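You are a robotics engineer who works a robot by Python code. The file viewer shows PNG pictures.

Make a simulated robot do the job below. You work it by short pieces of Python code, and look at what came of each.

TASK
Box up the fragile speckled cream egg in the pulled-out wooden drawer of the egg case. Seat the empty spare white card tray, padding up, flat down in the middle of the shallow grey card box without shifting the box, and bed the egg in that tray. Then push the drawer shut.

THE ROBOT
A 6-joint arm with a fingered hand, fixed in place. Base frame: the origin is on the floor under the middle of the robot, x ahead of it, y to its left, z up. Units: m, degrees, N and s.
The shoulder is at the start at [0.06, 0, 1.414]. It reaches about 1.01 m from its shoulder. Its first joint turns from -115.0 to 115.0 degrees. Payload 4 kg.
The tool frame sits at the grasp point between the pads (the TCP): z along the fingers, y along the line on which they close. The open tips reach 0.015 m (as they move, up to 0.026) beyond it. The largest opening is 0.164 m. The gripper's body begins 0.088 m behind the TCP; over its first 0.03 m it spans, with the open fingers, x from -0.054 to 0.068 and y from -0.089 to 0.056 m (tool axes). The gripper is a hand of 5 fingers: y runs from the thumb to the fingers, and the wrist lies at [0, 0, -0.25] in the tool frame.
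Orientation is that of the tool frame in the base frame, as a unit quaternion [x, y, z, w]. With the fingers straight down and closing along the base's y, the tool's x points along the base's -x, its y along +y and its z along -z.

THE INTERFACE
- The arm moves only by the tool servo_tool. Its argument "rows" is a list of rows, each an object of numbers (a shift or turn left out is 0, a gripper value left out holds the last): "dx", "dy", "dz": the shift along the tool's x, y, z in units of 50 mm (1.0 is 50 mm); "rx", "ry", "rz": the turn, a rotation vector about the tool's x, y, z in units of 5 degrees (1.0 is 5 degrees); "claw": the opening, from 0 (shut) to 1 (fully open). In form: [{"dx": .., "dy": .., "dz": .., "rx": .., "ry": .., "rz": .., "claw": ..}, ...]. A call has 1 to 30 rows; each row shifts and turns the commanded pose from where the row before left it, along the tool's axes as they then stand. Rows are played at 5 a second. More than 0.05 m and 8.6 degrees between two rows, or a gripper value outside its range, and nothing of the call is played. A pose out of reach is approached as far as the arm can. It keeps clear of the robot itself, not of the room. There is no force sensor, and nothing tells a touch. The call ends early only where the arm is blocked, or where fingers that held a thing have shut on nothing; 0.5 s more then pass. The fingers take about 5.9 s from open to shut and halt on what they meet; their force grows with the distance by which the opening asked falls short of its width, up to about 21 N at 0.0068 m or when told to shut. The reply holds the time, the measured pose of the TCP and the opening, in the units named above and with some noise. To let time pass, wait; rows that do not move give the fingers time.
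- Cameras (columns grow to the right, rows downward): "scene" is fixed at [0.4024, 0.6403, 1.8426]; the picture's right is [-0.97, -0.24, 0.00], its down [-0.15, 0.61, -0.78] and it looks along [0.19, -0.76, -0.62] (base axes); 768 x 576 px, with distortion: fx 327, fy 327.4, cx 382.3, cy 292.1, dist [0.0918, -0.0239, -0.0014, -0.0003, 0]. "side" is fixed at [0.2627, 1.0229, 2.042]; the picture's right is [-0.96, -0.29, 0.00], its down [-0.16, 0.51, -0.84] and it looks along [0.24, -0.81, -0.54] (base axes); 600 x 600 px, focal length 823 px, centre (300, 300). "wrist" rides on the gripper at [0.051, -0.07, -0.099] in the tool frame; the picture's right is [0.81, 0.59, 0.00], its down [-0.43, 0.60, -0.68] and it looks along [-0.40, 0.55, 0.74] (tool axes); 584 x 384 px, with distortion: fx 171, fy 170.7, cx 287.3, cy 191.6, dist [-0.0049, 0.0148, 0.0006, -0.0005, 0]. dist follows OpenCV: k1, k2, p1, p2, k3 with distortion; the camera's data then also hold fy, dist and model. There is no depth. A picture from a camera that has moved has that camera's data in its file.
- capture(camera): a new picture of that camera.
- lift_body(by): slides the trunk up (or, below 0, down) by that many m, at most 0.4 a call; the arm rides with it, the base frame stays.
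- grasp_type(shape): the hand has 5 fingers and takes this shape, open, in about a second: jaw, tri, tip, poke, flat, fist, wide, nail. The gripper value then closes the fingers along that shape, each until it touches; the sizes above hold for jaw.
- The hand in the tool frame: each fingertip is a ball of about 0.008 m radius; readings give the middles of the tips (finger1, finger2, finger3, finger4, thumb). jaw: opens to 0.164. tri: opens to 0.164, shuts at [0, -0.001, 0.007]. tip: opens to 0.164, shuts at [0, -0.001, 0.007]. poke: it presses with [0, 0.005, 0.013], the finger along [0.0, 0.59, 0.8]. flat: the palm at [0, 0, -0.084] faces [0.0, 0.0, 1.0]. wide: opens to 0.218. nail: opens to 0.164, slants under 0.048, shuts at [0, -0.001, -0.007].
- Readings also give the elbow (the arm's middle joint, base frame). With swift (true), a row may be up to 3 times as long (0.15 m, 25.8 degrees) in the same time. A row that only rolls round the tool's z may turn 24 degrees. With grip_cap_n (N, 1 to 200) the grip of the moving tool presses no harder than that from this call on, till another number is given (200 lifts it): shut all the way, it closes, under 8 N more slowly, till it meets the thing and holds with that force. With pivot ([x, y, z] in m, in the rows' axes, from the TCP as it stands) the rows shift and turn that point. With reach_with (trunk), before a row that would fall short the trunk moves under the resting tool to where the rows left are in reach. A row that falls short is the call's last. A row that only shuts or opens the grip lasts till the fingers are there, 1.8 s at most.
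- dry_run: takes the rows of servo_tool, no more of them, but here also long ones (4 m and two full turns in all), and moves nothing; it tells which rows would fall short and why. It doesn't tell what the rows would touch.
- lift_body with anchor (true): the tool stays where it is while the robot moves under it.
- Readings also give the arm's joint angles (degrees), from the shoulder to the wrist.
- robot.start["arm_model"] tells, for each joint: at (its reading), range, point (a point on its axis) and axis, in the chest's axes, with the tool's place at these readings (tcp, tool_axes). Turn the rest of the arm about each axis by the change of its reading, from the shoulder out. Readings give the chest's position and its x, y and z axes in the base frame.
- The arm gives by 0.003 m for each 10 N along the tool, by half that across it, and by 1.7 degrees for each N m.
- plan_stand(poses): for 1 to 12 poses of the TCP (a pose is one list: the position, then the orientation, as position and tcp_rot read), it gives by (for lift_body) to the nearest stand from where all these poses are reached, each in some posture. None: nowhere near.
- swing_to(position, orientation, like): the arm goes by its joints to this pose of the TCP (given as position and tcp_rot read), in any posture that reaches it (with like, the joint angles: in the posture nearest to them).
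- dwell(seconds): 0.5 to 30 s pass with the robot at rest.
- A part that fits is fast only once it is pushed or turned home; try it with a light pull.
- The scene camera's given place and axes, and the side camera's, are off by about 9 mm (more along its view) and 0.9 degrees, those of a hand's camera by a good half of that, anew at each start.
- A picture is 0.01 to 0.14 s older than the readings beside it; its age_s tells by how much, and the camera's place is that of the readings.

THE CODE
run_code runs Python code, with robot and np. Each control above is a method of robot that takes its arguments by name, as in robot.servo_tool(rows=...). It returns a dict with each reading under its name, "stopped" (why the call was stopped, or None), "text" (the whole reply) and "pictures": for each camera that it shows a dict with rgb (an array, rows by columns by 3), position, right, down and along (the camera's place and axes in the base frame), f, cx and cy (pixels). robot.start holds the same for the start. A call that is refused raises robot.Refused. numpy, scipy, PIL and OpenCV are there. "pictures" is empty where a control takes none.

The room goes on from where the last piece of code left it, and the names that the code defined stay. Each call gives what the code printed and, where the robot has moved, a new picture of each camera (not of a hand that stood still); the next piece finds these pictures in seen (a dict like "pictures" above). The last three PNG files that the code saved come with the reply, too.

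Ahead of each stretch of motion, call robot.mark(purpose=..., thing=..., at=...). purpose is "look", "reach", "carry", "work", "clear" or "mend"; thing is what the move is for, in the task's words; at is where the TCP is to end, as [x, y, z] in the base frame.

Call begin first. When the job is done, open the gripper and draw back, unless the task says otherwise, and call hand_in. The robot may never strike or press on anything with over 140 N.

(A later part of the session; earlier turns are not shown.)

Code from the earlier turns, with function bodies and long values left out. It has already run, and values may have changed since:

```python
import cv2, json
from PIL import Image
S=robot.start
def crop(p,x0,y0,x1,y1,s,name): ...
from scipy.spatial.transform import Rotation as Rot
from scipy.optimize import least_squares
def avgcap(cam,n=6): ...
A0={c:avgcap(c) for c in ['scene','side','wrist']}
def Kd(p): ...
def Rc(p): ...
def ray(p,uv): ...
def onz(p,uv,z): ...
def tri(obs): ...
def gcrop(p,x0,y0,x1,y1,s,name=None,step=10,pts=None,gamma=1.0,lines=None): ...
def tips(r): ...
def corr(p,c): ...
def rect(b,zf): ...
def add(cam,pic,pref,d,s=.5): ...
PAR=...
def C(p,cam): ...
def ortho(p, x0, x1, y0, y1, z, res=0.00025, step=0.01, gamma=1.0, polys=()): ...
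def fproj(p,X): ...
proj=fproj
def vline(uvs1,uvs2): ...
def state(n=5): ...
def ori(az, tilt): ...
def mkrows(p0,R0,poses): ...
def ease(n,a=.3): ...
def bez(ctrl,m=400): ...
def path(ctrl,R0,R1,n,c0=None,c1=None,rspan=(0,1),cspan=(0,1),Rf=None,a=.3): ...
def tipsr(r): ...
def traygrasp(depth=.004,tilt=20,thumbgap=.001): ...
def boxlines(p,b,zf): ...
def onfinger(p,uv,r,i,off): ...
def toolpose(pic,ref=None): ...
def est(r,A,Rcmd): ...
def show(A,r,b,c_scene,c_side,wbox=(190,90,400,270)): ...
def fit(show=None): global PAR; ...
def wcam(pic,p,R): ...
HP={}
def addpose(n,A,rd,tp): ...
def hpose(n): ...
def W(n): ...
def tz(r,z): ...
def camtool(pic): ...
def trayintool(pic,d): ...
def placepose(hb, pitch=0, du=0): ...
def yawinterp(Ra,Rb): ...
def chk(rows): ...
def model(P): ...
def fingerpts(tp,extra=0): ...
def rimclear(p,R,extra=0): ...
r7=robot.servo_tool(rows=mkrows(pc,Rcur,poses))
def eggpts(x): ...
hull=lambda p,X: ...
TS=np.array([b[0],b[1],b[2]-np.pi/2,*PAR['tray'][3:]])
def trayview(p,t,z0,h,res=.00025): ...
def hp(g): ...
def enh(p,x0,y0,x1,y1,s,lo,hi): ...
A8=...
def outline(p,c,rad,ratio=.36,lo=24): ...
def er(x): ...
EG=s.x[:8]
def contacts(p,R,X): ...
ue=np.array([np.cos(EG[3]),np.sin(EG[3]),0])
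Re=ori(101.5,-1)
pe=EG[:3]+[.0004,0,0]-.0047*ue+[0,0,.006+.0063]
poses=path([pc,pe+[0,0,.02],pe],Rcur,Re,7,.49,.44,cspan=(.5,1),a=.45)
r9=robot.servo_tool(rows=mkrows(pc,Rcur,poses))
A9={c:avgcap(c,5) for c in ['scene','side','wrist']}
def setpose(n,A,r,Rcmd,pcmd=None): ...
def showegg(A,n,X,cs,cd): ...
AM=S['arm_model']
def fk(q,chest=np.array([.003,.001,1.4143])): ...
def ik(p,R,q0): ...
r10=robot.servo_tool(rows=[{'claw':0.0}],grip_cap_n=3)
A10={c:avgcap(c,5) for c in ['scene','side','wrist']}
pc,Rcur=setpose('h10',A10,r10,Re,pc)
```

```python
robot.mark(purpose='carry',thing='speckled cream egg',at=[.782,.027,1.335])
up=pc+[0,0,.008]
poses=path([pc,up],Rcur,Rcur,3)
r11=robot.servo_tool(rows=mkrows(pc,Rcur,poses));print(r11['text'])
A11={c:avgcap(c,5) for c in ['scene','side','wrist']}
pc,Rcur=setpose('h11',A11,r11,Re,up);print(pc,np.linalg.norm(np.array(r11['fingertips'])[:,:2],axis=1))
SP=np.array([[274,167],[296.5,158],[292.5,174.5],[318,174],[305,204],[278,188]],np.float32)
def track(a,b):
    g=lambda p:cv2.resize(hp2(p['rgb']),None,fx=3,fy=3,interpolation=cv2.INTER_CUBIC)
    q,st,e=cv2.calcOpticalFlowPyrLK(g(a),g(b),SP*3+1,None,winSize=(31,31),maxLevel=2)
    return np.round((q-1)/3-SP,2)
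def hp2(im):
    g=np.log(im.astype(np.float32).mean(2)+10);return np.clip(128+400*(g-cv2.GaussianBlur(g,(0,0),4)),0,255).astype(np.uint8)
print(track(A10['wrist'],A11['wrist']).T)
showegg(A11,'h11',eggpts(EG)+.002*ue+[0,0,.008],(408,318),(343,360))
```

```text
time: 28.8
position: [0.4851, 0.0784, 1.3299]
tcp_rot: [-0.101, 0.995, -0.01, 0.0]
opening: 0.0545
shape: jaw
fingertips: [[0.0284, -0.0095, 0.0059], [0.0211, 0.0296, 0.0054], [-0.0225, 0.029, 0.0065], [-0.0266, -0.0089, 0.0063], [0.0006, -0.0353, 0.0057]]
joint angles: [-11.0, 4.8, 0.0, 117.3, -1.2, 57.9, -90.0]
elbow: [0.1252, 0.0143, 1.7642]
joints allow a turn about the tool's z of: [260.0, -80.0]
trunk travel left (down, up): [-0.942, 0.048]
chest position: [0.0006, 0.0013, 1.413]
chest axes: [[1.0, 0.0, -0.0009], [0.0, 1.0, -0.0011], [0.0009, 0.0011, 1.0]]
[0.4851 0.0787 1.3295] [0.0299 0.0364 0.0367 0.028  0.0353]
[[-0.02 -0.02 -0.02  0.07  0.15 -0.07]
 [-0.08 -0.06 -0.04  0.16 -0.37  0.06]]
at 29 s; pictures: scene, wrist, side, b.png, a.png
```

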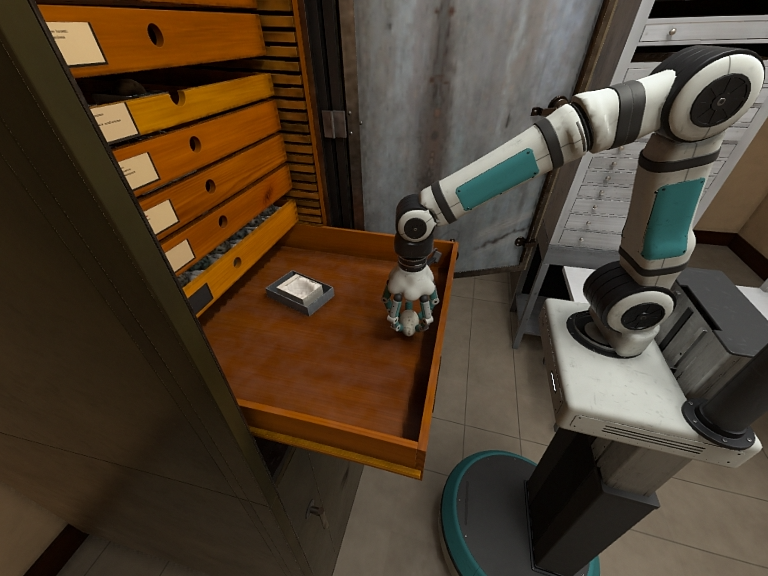

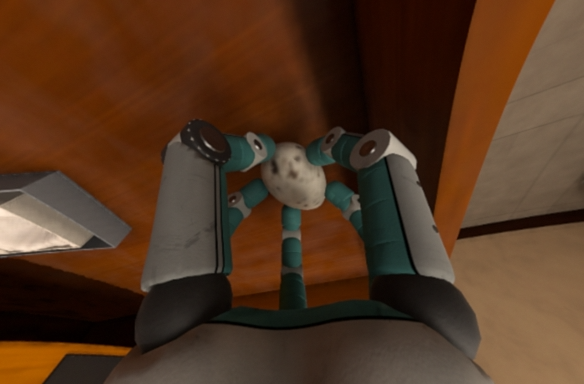

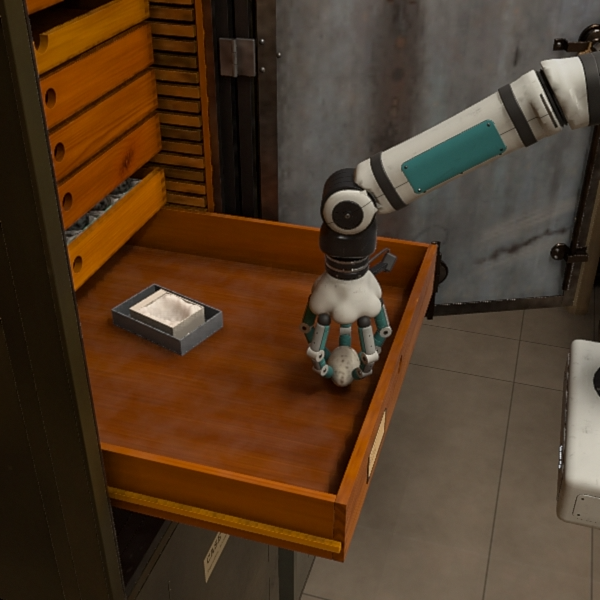

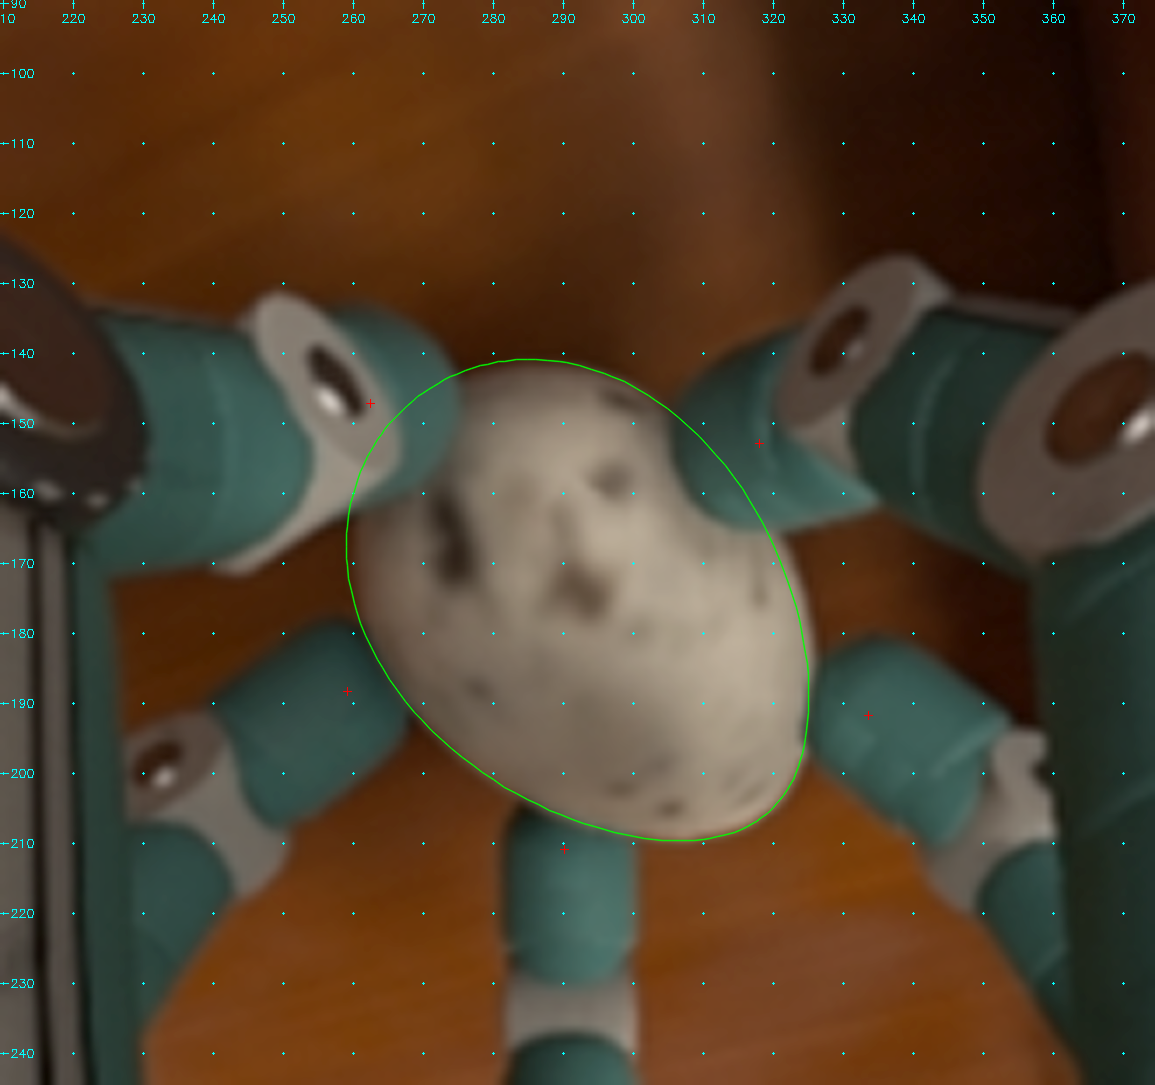

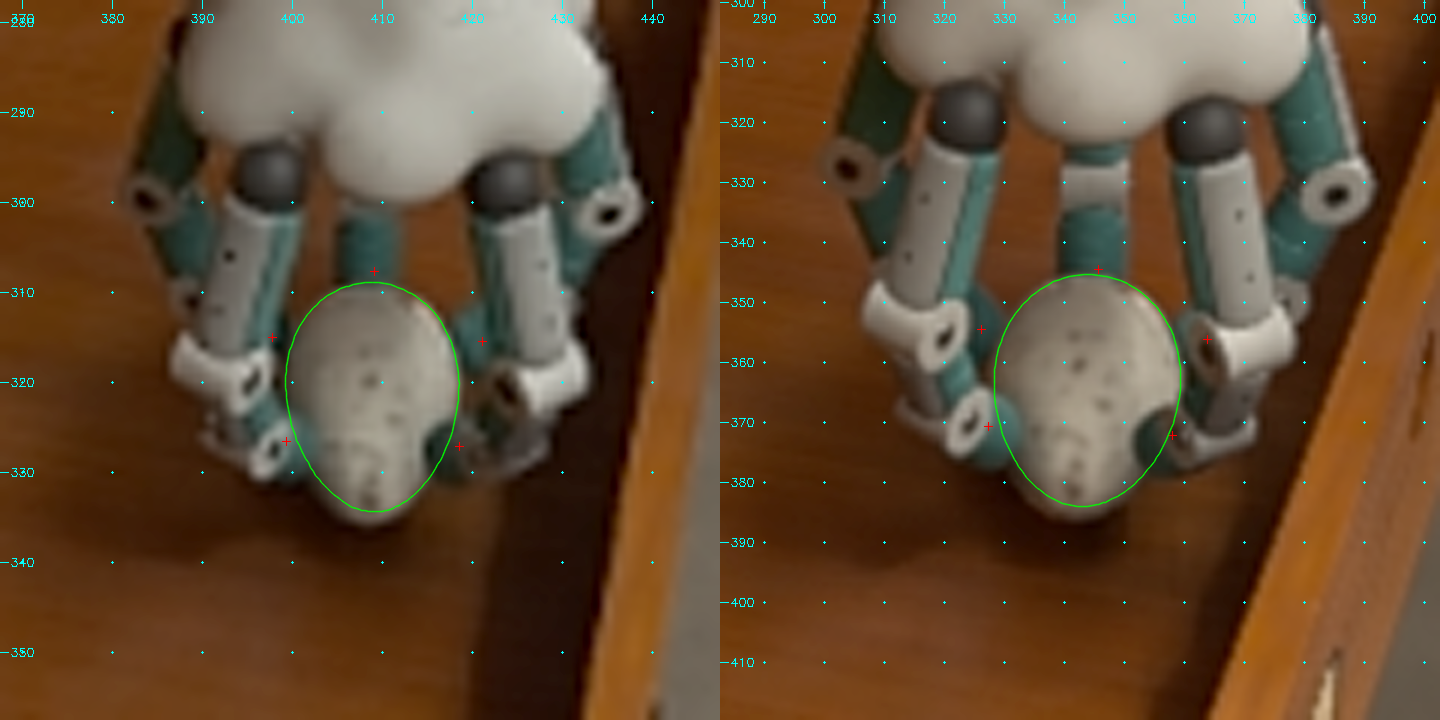

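```python
zf=PAR['zf'][0]
ob=[(W('h7'),dict(A=(222.5,171.5),B=(305.3,111.8),Bb=(297.6,89.5))),(C(A8['scene'],'scene'),dict(A=(321.5,284.8),B=(302,299),C=(275.7,286.8),D=(295.5,273.2))),(C(A8['side'],'side'),dict(A=(204,306.3),B=(172.5,327.3),C=(128.3,308),D=(160.5,288)))]
def f(x):
    o=rect([*x,*PAR['tray'][3:]],zf+.002);return np.concatenate([proj(p,o[k])[0]-uv for p,d in ob for k,uv in d.items()])
s=least_squares(f,TS[:3]);TS[:3]=s.x;print(TS,np.round(s.fun,1),np.degrees(TS[2])+90)
Image.fromarray(np.hstack([np.clip(trayview(p,t,z0,.0315),0,255) for p,t,z0 in [(W('h1'),PAR['tray'],zf),(W('h2'),PAR['tray'],zf),(W('h7'),TS,zf+.002),(C(A8['side'],'side'),TS,zf+.002),(W('h8'),TS,zf+.002)]]).astype(np.uint8)).save('c.png')
ET=np.array([.0006,.0068,.0129]);azT=np.degrees(TS[2])+90;uT=np.array([np.cos(np.radians(azT)),np.sin(np.radians(azT)),0])
XE=Rcur.inv().apply(eggpts(EG)-EG[:3])+ET
def eggpose(h,tilt,u=-.0065):
    R=ori(azT,tilt);c=np.array([TS[0],TS[1],zf+.002+h])+u*uT;return c-R.apply(ET),R
ph,Rh=eggpose(.062,7.5)
poses=path([pc,pc+[.05,-.005,.03],ph+[-.06,.015,.025],ph],Rcur,Rh,20,Rf=yawinterp(Rcur,Rh),a=.27)
q=r11['joint angles']
for P_,R_,_ in poses[9::2]:
    q,e=ik(P_,R_,q);print(P_,q,e)
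rows=mkrows(pc,Rcur,poses)
if chk(rows):
    r12=robot.servo_tool(rows=rows);print(r12['text'],ph)
    A12={c:avgcap(c,5) for c in ['scene','side','wrist']}
    pc,Rcur=setpose('h12',A12,r12,Rh);print(pc,np.linalg.norm(np.array(r12['fingertips'])[:,:2],axis=1))
    print(track(A11['wrist'],A12['wrist']).T)
    showegg(A12,'h12',pc+Rcur.apply(XE),(298,278),(167,295))
```

```text
[ 0.793   0.0224 -1.8951  0.072   0.0933  0.0315] [ 0.4  0.1  0.2  0.6 -0.3 -0.1 -0.  -0.2  0.3  0.1  0.3  0.1  0.4  0.5 -0.8  0.8 -0.1  0.2  1.1  0.5  0.3  1.4] -18.583462452987902
[0.6304 0.056  1.3664] [ -4.7  22.3  -0.   89.1   2.2  66.2 -37.6] 0.0
[0.6712 0.0486 1.3702] [ -3.8  27.6   0.   80.8   1.8  67.6 -21.9] 0.0
[0.7121 0.0409 1.3713] [-3.3 33.6 -0.  71.5  0.6 69.4 -5.5] 0.0
[0.7495 0.0333 1.3688] [-3.1 40.  -0.  61.7 -1.1 71.9  9.8] 0.0
[0.7716 0.0283 1.3641] [-3.  44.6  0.  54.7 -2.4 73.8 19.1] 0.0
[0.7787 0.0266 1.3615] [-3.  46.3  0.  52.3 -2.9 74.5 22.2] 0.0
max step 20.83877109928267 mm 8.234201411720685 deg
every row is in reach
fingertips at the last pose, as now bent (base frame): [[0.78, 0.055, 1.355], [0.814, 0.037, 1.36], [0.8, -0.004, 1.36], [0.763, 0.003, 1.355], [0.747, 0.037, 1.351]]
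time: 33.2
position: [0.7795, 0.0265, 1.3616]
tcp_rot: [0.811, 0.581, 0.04, 0.052]
opening: 0.0538
shape: jaw
fingertips: [[0.0284, -0.0095, 0.0059], [0.0211, 0.0296, 0.0054], [-0.021, 0.0283, 0.0066], [-0.0266, -0.0089, 0.0063], [0.0006, -0.0353, 0.0057]]
joint angles: [-2.8, 45.7, 0.0, 52.7, -2.6, 74.4, 22.0]
elbow: [0.3398, 0.0129, 1.6356]
joints allow a turn about the tool's z of: [150.0, -190.0]
trunk travel left (down, up): [-0.942, 0.048]
chest position: [0.0034, 0.0014, 1.4135]
chest axes: [[1.0, 0.0, -0.0024], [0.0, 1.0, -0.001], [0.0024, 0.001, 1.0]] [0.7787 0.0266 1.3615]
[0.7795 0.0256 1.3621] [0.0299 0.0364 0.0352 0.028  0.0353]
[[-0.17  0.15  0.06 19.11  0.02 -0.04]
 [-0.45 -0.8  -0.6  32.42 -0.53 -0.63]]
at 33 s; pictures: scene, wrist, side, c.png, b.png, a.png
```

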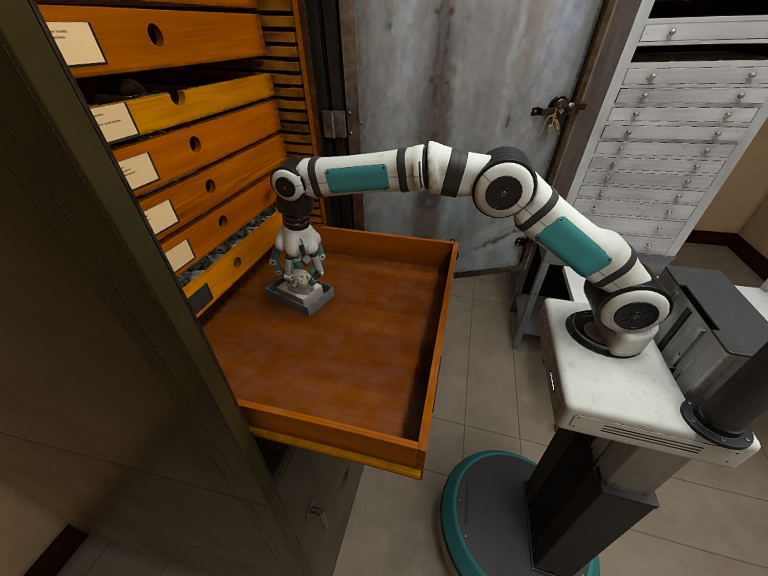

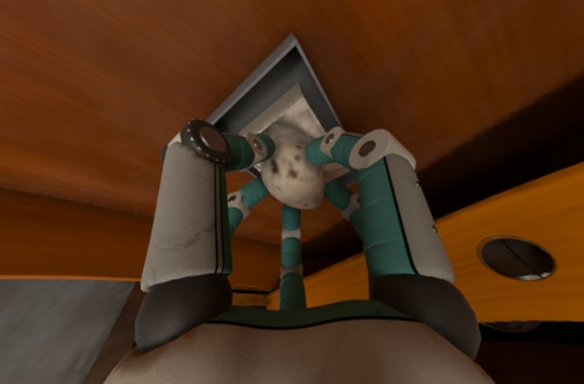

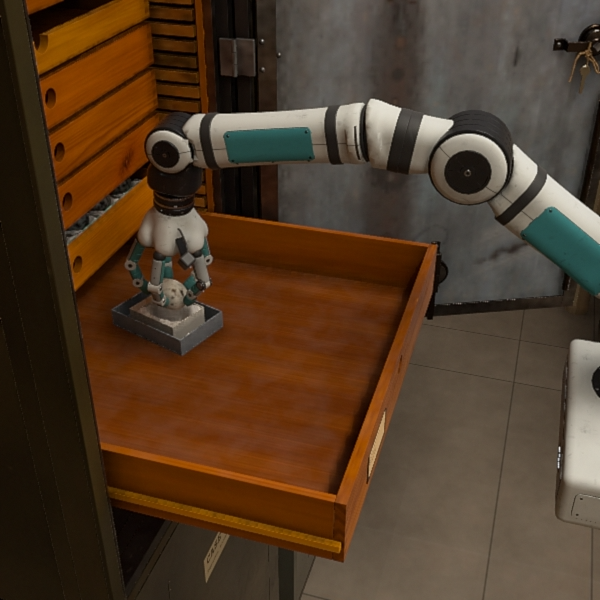

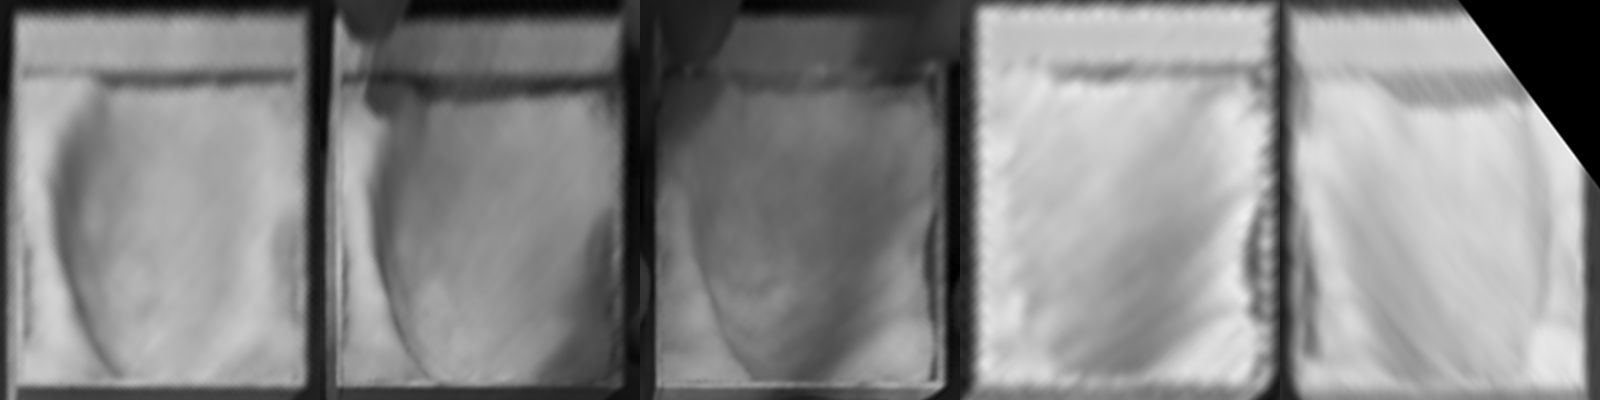

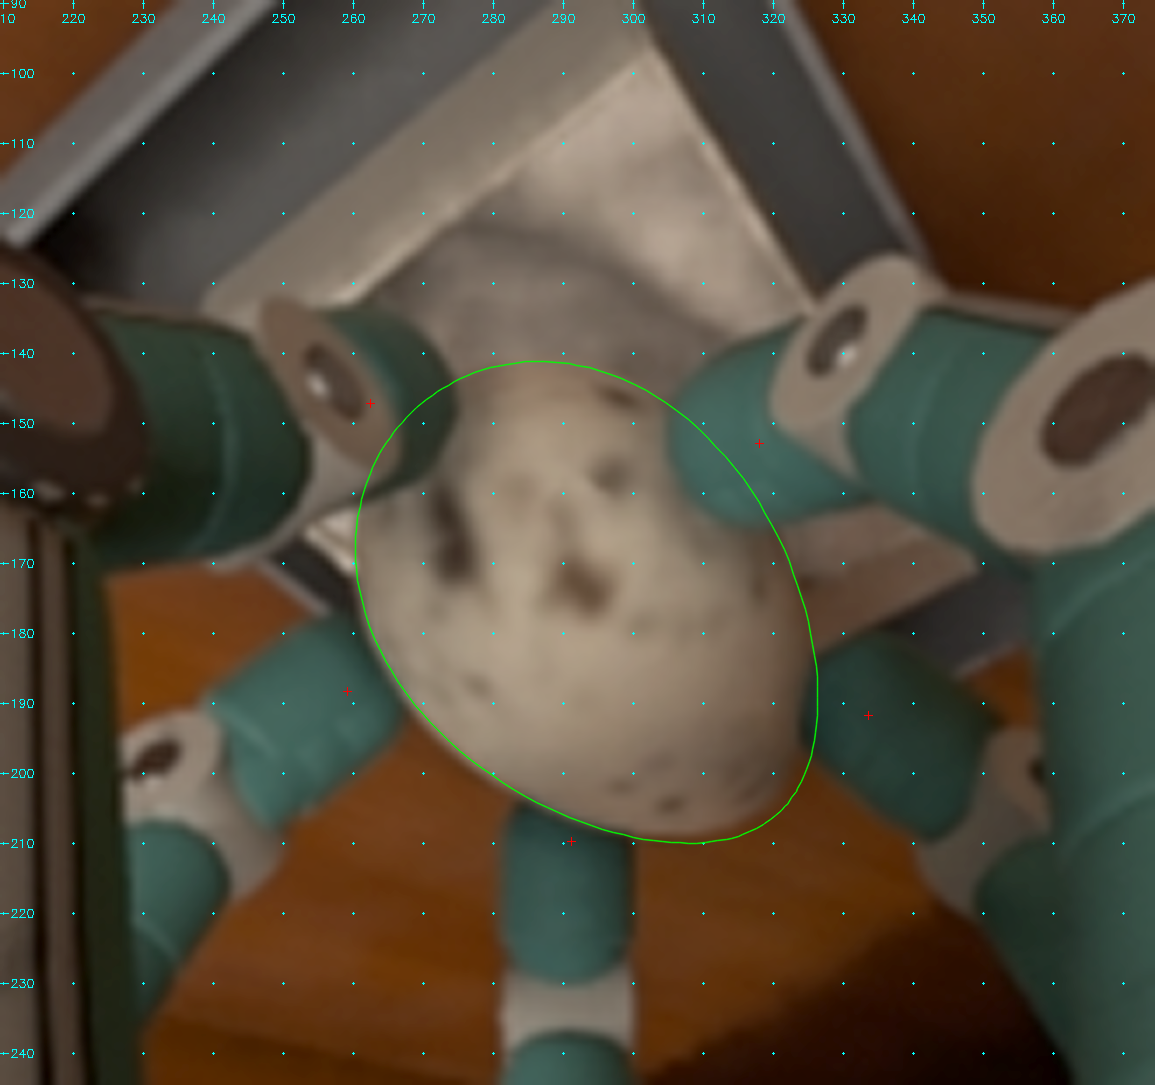

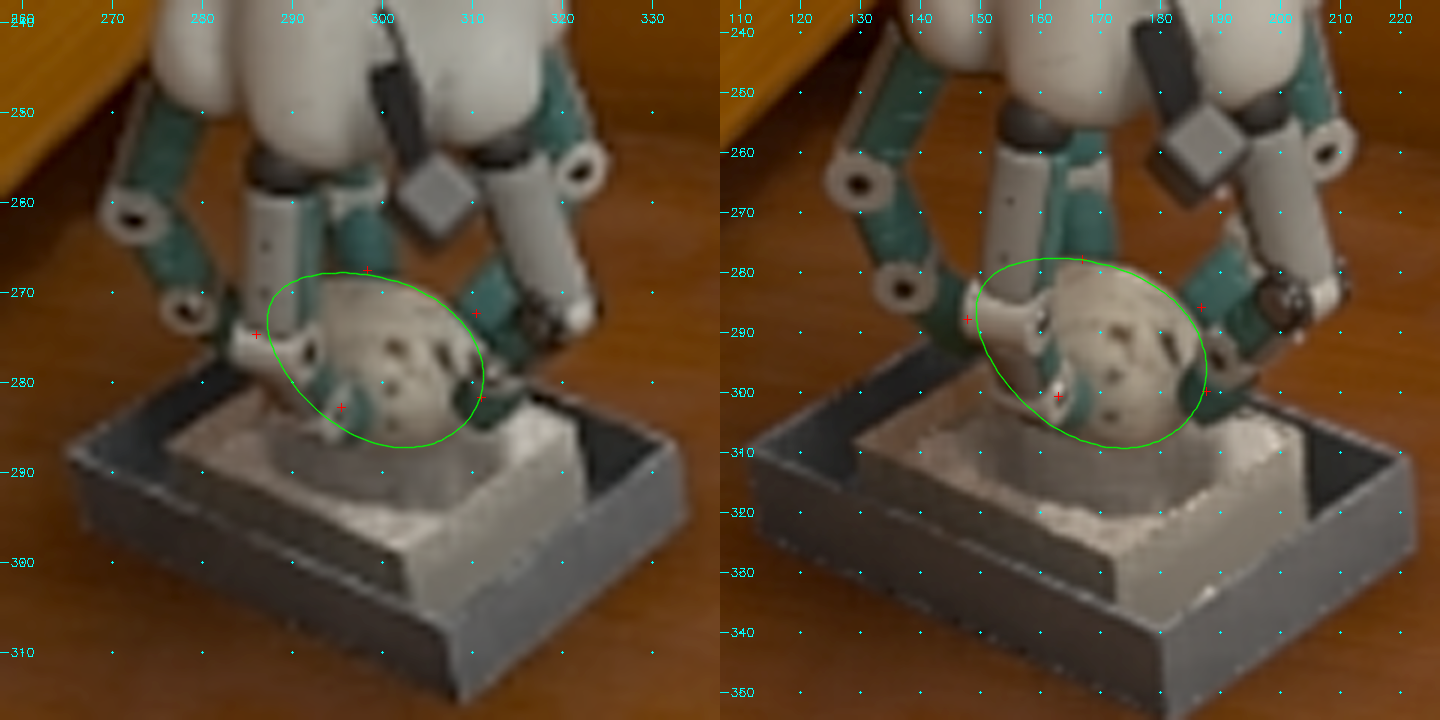

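```python
ET=np.array([.0002,.0066,.0134]);XE=XE+[-.0004,-.0002,.0005]
w=W('h12');o=rect(TS,zf+.002);print('tray corner B predicted',proj(w,o['B']),'seen (302.3,95.5)',onz(w,(302.3,95.5),o['B'][2])-o['B'])
SP=np.array([[274,166.5],[296.5,157.3],[292.5,174],[305,203.7]],np.float32)
def track(a,b):
    g=lambda p:cv2.resize(hp2(p['rgb']),None,fx=3,fy=3,interpolation=cv2.INTER_CUBIC)
    q,st,e=cv2.calcOpticalFlowPyrLK(g(a),g(b),SP*3+1,None,winSize=(31,31),maxLevel=1)
    return np.round((q-1)/3-SP,2)
p1_,R1_=eggpose(.042,4,-.005)
poses=path([pc,p1_+[0,0,.01],p1_],Rcur,R1_,7,a=.45)
rows=mkrows(pc,Rcur,poses)
if chk(rows):
    r13=robot.servo_tool(rows=rows);print(r13['text'],p1_)
    A13={c:avgcap(c,5) for c in ['scene','side','wrist']}
    pc,Rcur=setpose('h13',A13,r13,R1_,p1_);print(pc,np.linalg.norm(np.array(r13['fingertips'])[:,:2],axis=1))
    print(track(A12['wrist'],A13['wrist']).T)
    showegg(A13,'h13',pc+Rcur.apply(XE),(298,282),(167,302))
```

```text
tray corner B predicted [[302.9612  94.5698]] seen (302.3,95.5) [-0.     -0.0007  0.    ]
max step 5.0958995790531505 mm 0.9100015432863178 deg
every row is in reach
fingertips at the last pose, as now bent (base frame): [[0.781, 0.056, 1.336], [0.815, 0.037, 1.338], [0.801, -0.002, 1.338], [0.764, 0.004, 1.336], [0.748, 0.038, 1.334]]
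time: 34.8
position: [0.7805, 0.0265, 1.3428]
tcp_rot: [0.811, 0.583, 0.022, 0.031]
opening: 0.0538
shape: jaw
fingertips: [[0.0284, -0.0095, 0.0059], [0.0211, 0.0296, 0.0054], [-0.021, 0.0283, 0.0066], [-0.0266, -0.0089, 0.0063], [0.0006, -0.0353, 0.0057]]
joint angles: [-2.6, 49.7, 0.0, 48.4, -1.7, 77.8, 21.5]
elbow: [0.3567, 0.0121, 1.6097]
joints allow a turn about the tool's z of: [150.0, -190.0]
trunk travel left (down, up): [-0.942, 0.048]
chest position: [0.0034, 0.0014, 1.4134]
chest axes: [[1.0, 0.0, -0.0024], [0.0, 1.0, -0.001], [0.0024, 0.001, 1.0]] [0.7811 0.0262 1.3426]
[0.7805 0.0262 1.3426] [0.0299 0.0364 0.0352 0.028  0.0353]
[[-0.01  0.02  0.03 -0.41]
 [ 0.02 -0.06  0.05  0.62]]
at 35 s; pictures: scene, wrist, side, b.png, a.png
```

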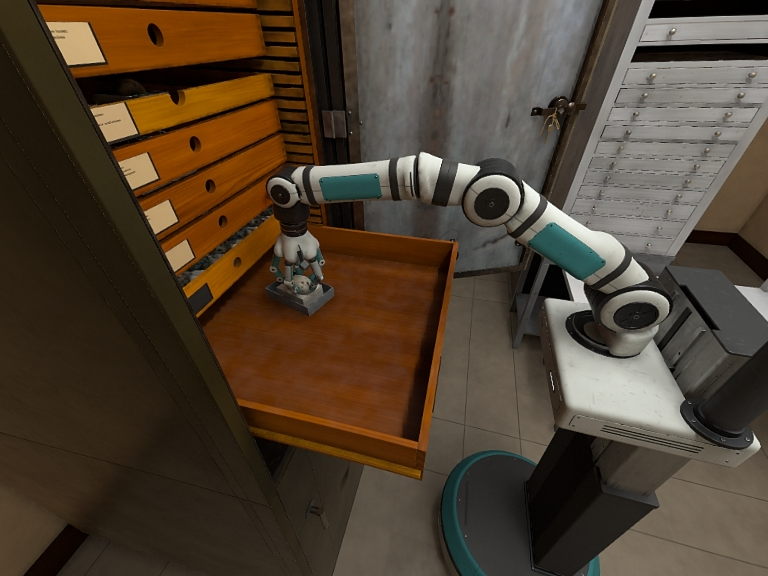

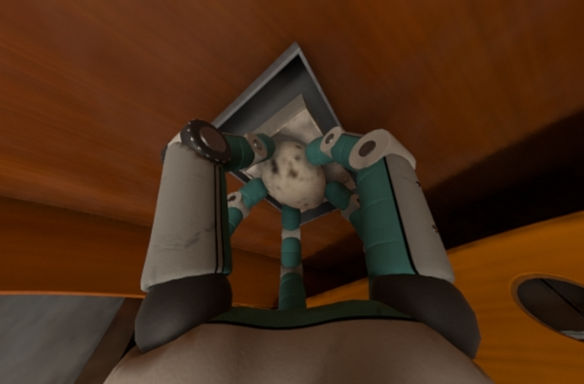

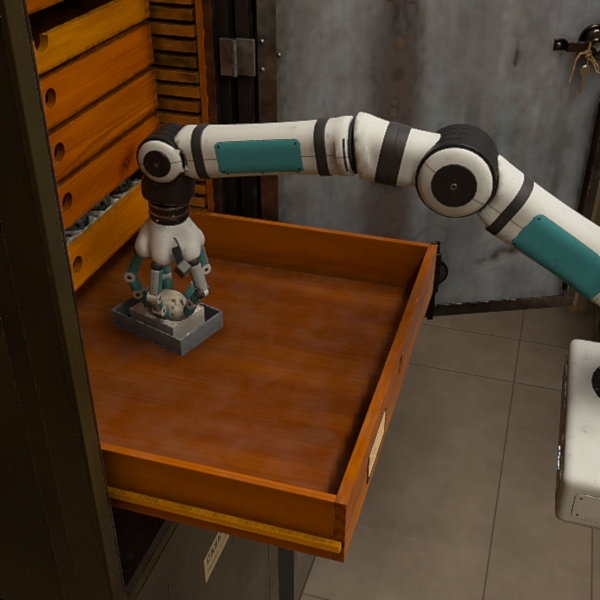

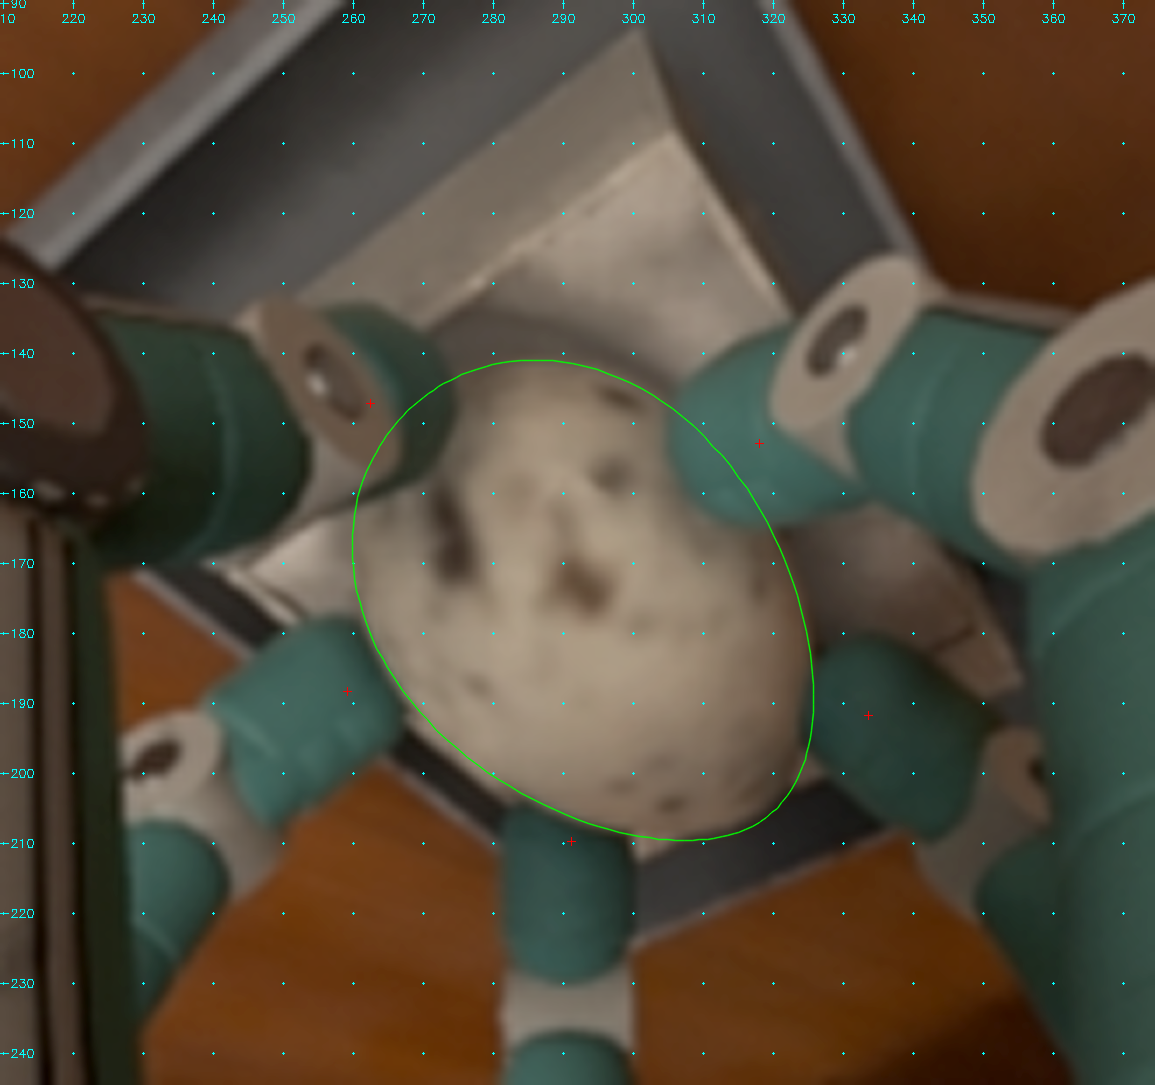

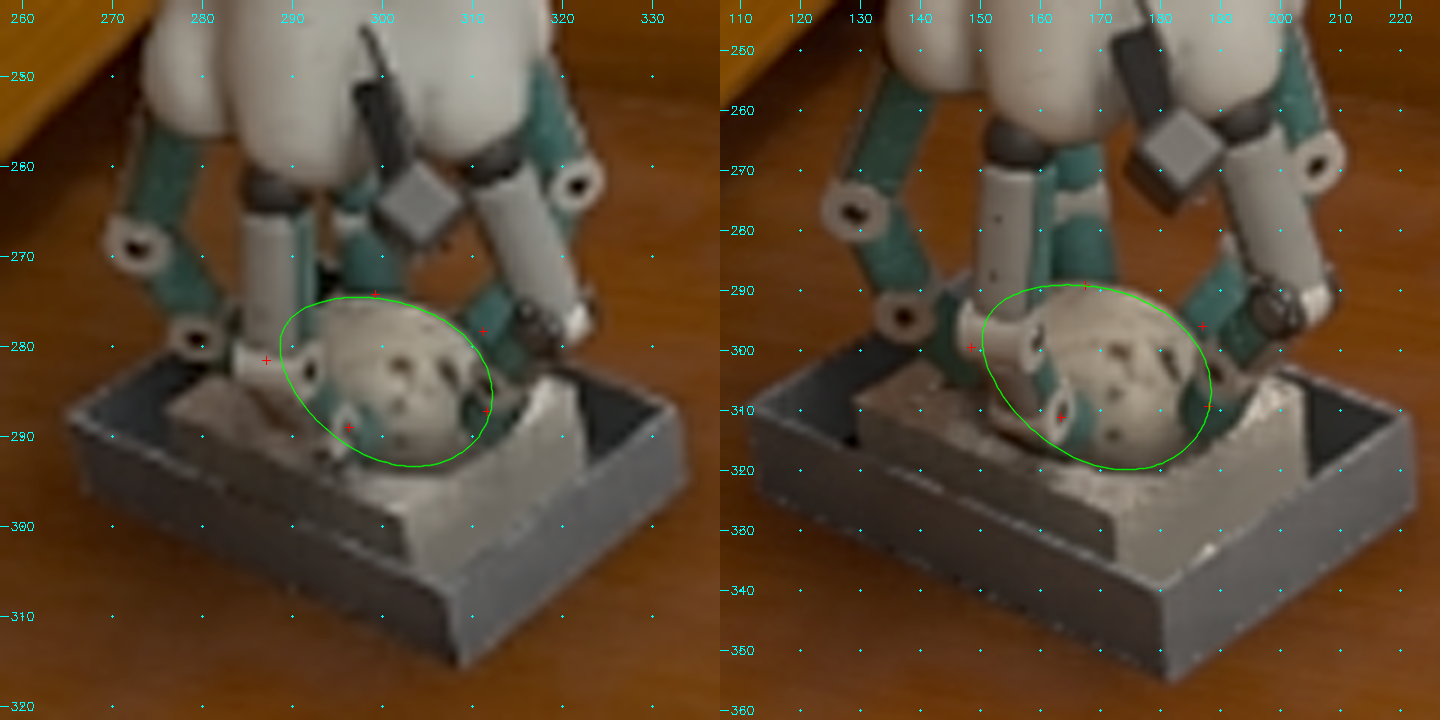

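```python
prev=A13['wrist'];pcm,Rcm=pc,Rcur
for h,tl in [(.0392,3.4),(.0366,2.9),(.0342,2.6)]:
    p_,R_=eggpose(h,tl,-.005)
    rows=mkrows(pcm,Rcm,path([pcm,p_],Rcm,R_,2))
    r14=robot.servo_tool(rows=rows);pcm,Rcm=p_,R_
    w=avgcap('wrist',4);t=track(prev,w)[:3];prev=w
    print(h,p_,r14['position'],r14['joint angles'],r14['opening'],r14['stopped'],t.mean(0))
    if np.linalg.norm(t.mean(0))>.25 or r14['stopped']: break
A14={c:avgcap(c,5) for c in ['scene','side','wrist']}
pc,Rcur=setpose('h14',A14,r14,Rcm,pcm);print(r14['text'],pc,np.linalg.norm(np.array(r14['fingertips'])[:,:2],axis=1))
showegg(A14,'h14',pc+Rcur.apply(XE),(298,282),(167,302))
```

```text
0.0392 [0.7812 0.0262 1.3398] [0.7814, 0.0279, 1.3406] [-2.5, 50.8, 0.0, 46.8, -1.3, 78.9, 21.3] 0.0538 None [0.0033 0.0067]
0.0366 [0.7813 0.0262 1.3373] [0.7822, 0.0266, 1.3379] [-2.3, 51.6, 0.0, 45.7, -1.0, 80.0, 21.1] 0.0536 None [-0.0167 -0.1   ]
0.0342 [0.7814 0.0261 1.3349] [0.7808, 0.0269, 1.3348] [-2.3, 51.7, 0.0, 46.0, -1.0, 79.6, 21.1] 0.0536 None [0.0367 0.1067]
time: 36.8
position: [0.7808, 0.0269, 1.3348]
tcp_rot: [0.812, 0.584, 0.014, 0.021]
opening: 0.0536
shape: jaw
fingertips: [[0.0284, -0.0095, 0.0059], [0.0211, 0.0296, 0.0054], [-0.021, 0.0283, 0.0066], [-0.0266, -0.0089, 0.0063], [0.0006, -0.0353, 0.0057]]
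joint angles: [-2.3, 51.7, 0.0, 46.0, -1.0, 79.6, 21.1]
elbow: [0.3583, 0.0116, 1.6013]
joints allow a turn about the tool's z of: [150.0, -190.0]
trunk travel left (down, up): [-0.942, 0.048]
chest position: [0.0034, 0.0013, 1.4135]
chest axes: [[1.0, 0.0, -0.0024], [0.0, 1.0, -0.0009], [0.0024, 0.0009, 1.0]] [0.781  0.026  1.3346] [0.0299 0.0364 0.0352 0.028  0.0353]
at 37 s; pictures: scene, wrist, side, b.png, a.png
```

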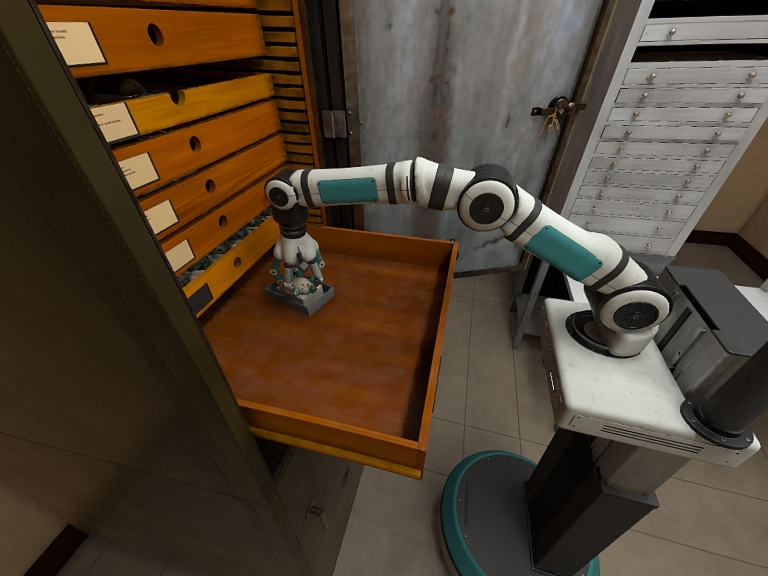

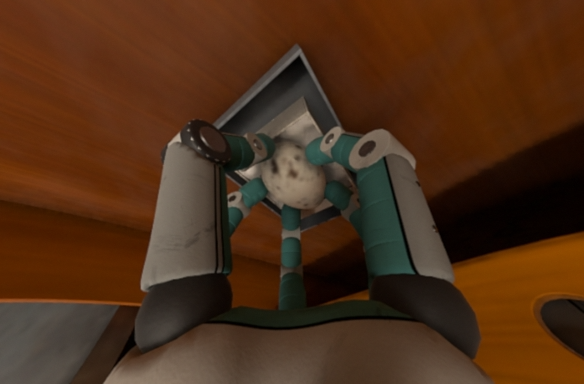

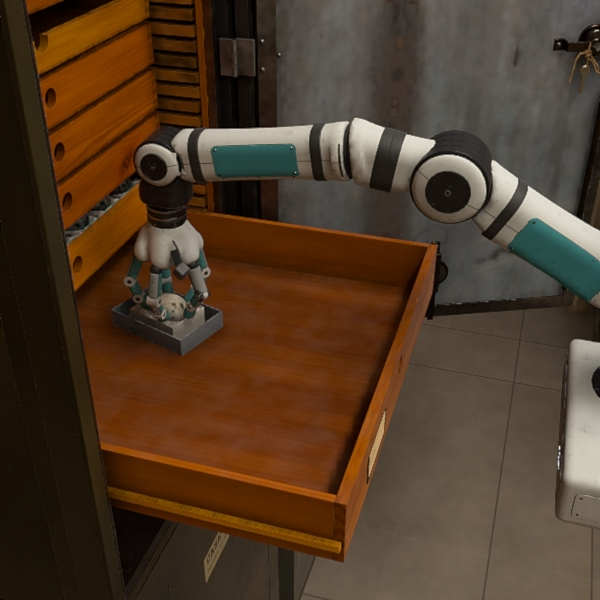

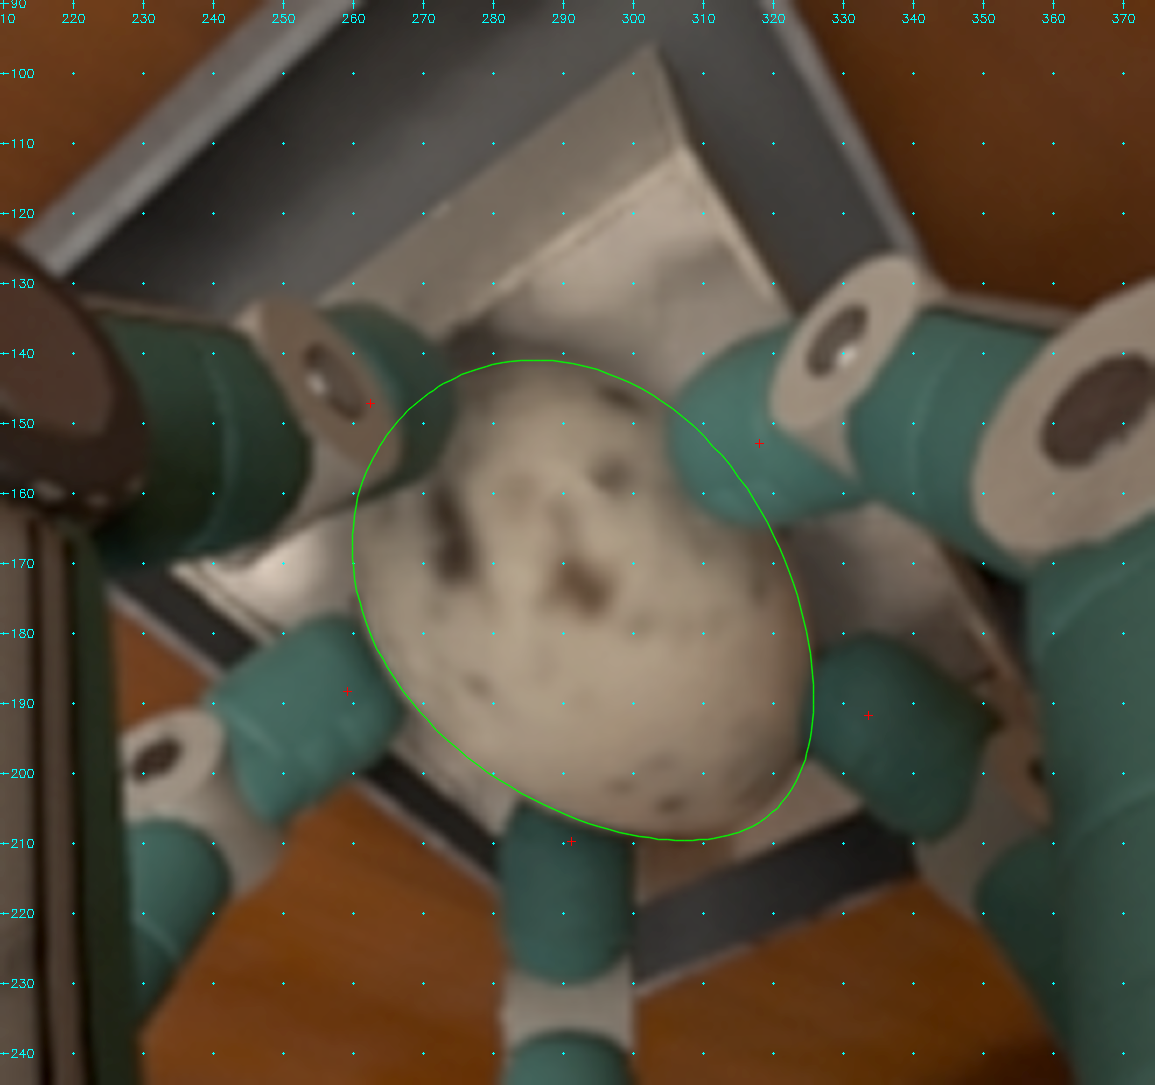

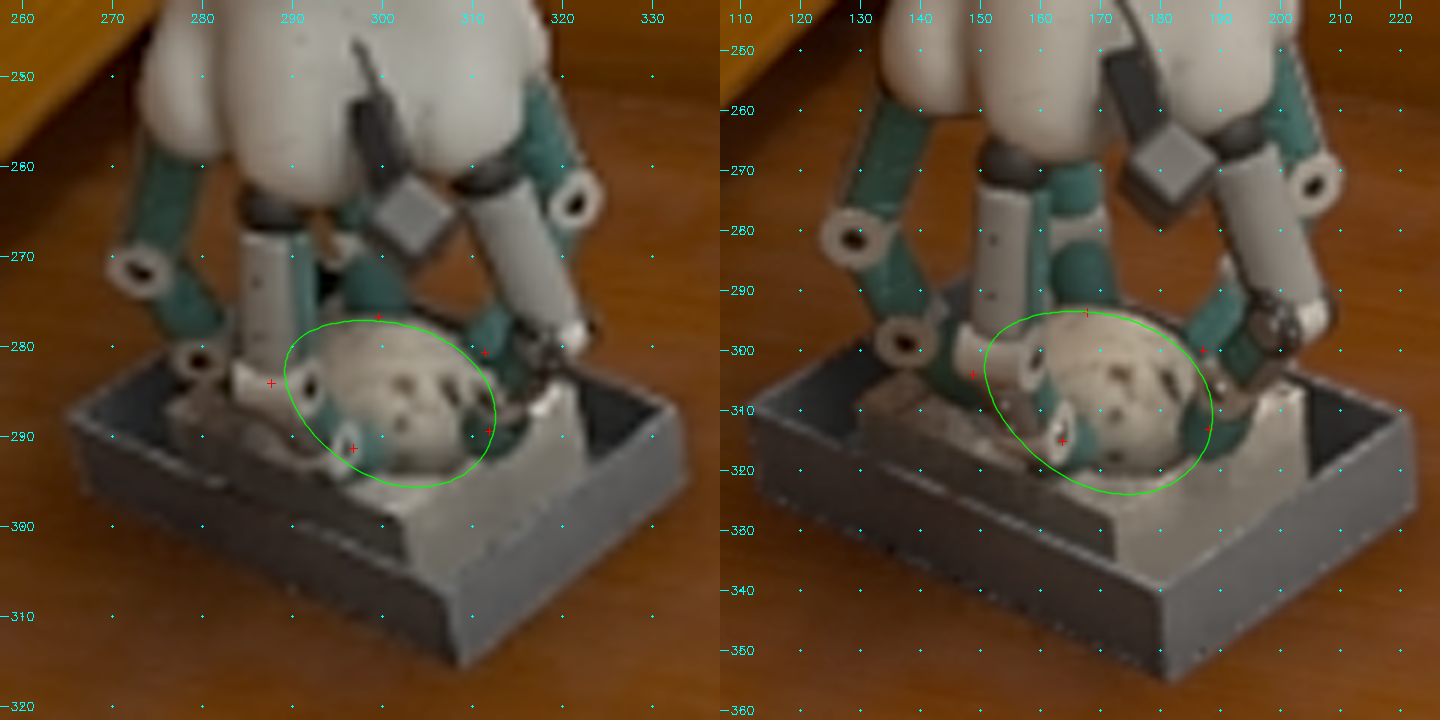

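```python
robot.mark(purpose='clear',thing='speckled cream egg',at=[float(v) for v in pc+[-.03,0,.07]])
poses=[(pc+[0,0,z],Rcur,c) for z,c in [(0,.335),(0,.355),(.0003,.375),(.001,.40),(.002,.42)]]
r15=robot.servo_tool(rows=mkrows(pc,Rcur,poses));print(r15['text'])
A15={c:avgcap(c,5) for c in ['scene','side','wrist']}
XW=pc+Rcur.apply(XE)
pc,Rcur=setpose('h15',A15,r15,Rcm,poses[-1][0]);print(pc,np.linalg.norm(np.array(r15['fingertips'])[:,:2],axis=1))
showegg(A15,'h15',XW,(298,282),(167,302))
# drawer front details
sd_=C(A0['side'],'side');sc=C(A0['scene'],'scene')
def onx(p,uv,x):
    r=ray(p,uv);return p['position']+r*(x-p['position'][0])/r[0]
print('hole',onx(sd_,(400.7,363),.402),'label',[onx(sd_,uv,.401) for uv in [(385.5,408.5),(368,457),(367,482)]])
for a,b in [((236.7,262),(77.3,263.7)),((222.5,221),(67,201)),((210,185.5),(59,152)),((194.5,144),(50,98)),((294,199.5),(162.5,168.5))]:
    print(tri([(sc,a),(sd_,b)]))
print('lower edge of drawer above',onx(sd_,(76,290),.896),onx(sd_,(166,202),.896),onx(sc,(197,316),.896))
```

```text
time: 38.9
position: [0.7812, 0.0263, 1.336]
tcp_rot: [0.812, 0.584, 0.014, 0.021]
opening: 0.0694
shape: jaw
fingertips: [[0.0418, -0.014, 0.0066], [0.0254, 0.0345, 0.0072], [-0.0252, 0.0346, 0.0068], [-0.0419, -0.0134, 0.0061], [-0.0002, -0.0423, 0.006]]
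joint angles: [-2.3, 51.6, 0.0, 45.8, -1.0, 79.8, 21.0]
elbow: [0.3583, 0.0116, 1.6013]
joints allow a turn about the tool's z of: [150.0, -190.0]
trunk travel left (down, up): [-0.942, 0.048]
chest position: [0.0033, 0.0014, 1.4134]
chest axes: [[1.0, 0.0, -0.0024], [0.0, 1.0, -0.001], [0.0024, 0.001, 1.0]]
[0.7807 0.0259 1.3364] [0.0441 0.0428 0.0428 0.044  0.0423]
hole [0.402  0.0804 1.3355] label [array([0.401 , 0.1908, 1.3403]), array([0.401 , 0.2945, 1.3476]), array([0.401 , 0.2909, 1.3029])]
(array([0.8958, 0.0941, 1.4223]), [array([0., 0.]), array([-0., -0.])])
(array([0.8968, 0.0928, 1.5247]), [array([-0., -0.]), array([0., 0.])])
(array([0.896 , 0.0936, 1.6001]), [array([-0. ,  0.2]), array([ 0. , -0.3])])
(array([0.8959, 0.0946, 1.6761]), [array([ 0. , -0.2]), array([-0.1,  0.2])])
(array([ 0.896 , -0.2114,  1.4504]), [array([ 0., -0.]), array([-0.,  0.])])
lower edge of drawer above [0.896  0.1083 1.3844] [ 0.896  -0.2128  1.3843] [0.896  0.2455 1.3872]
at 39 s; pictures: scene, wrist, side, b.png, a.png
```

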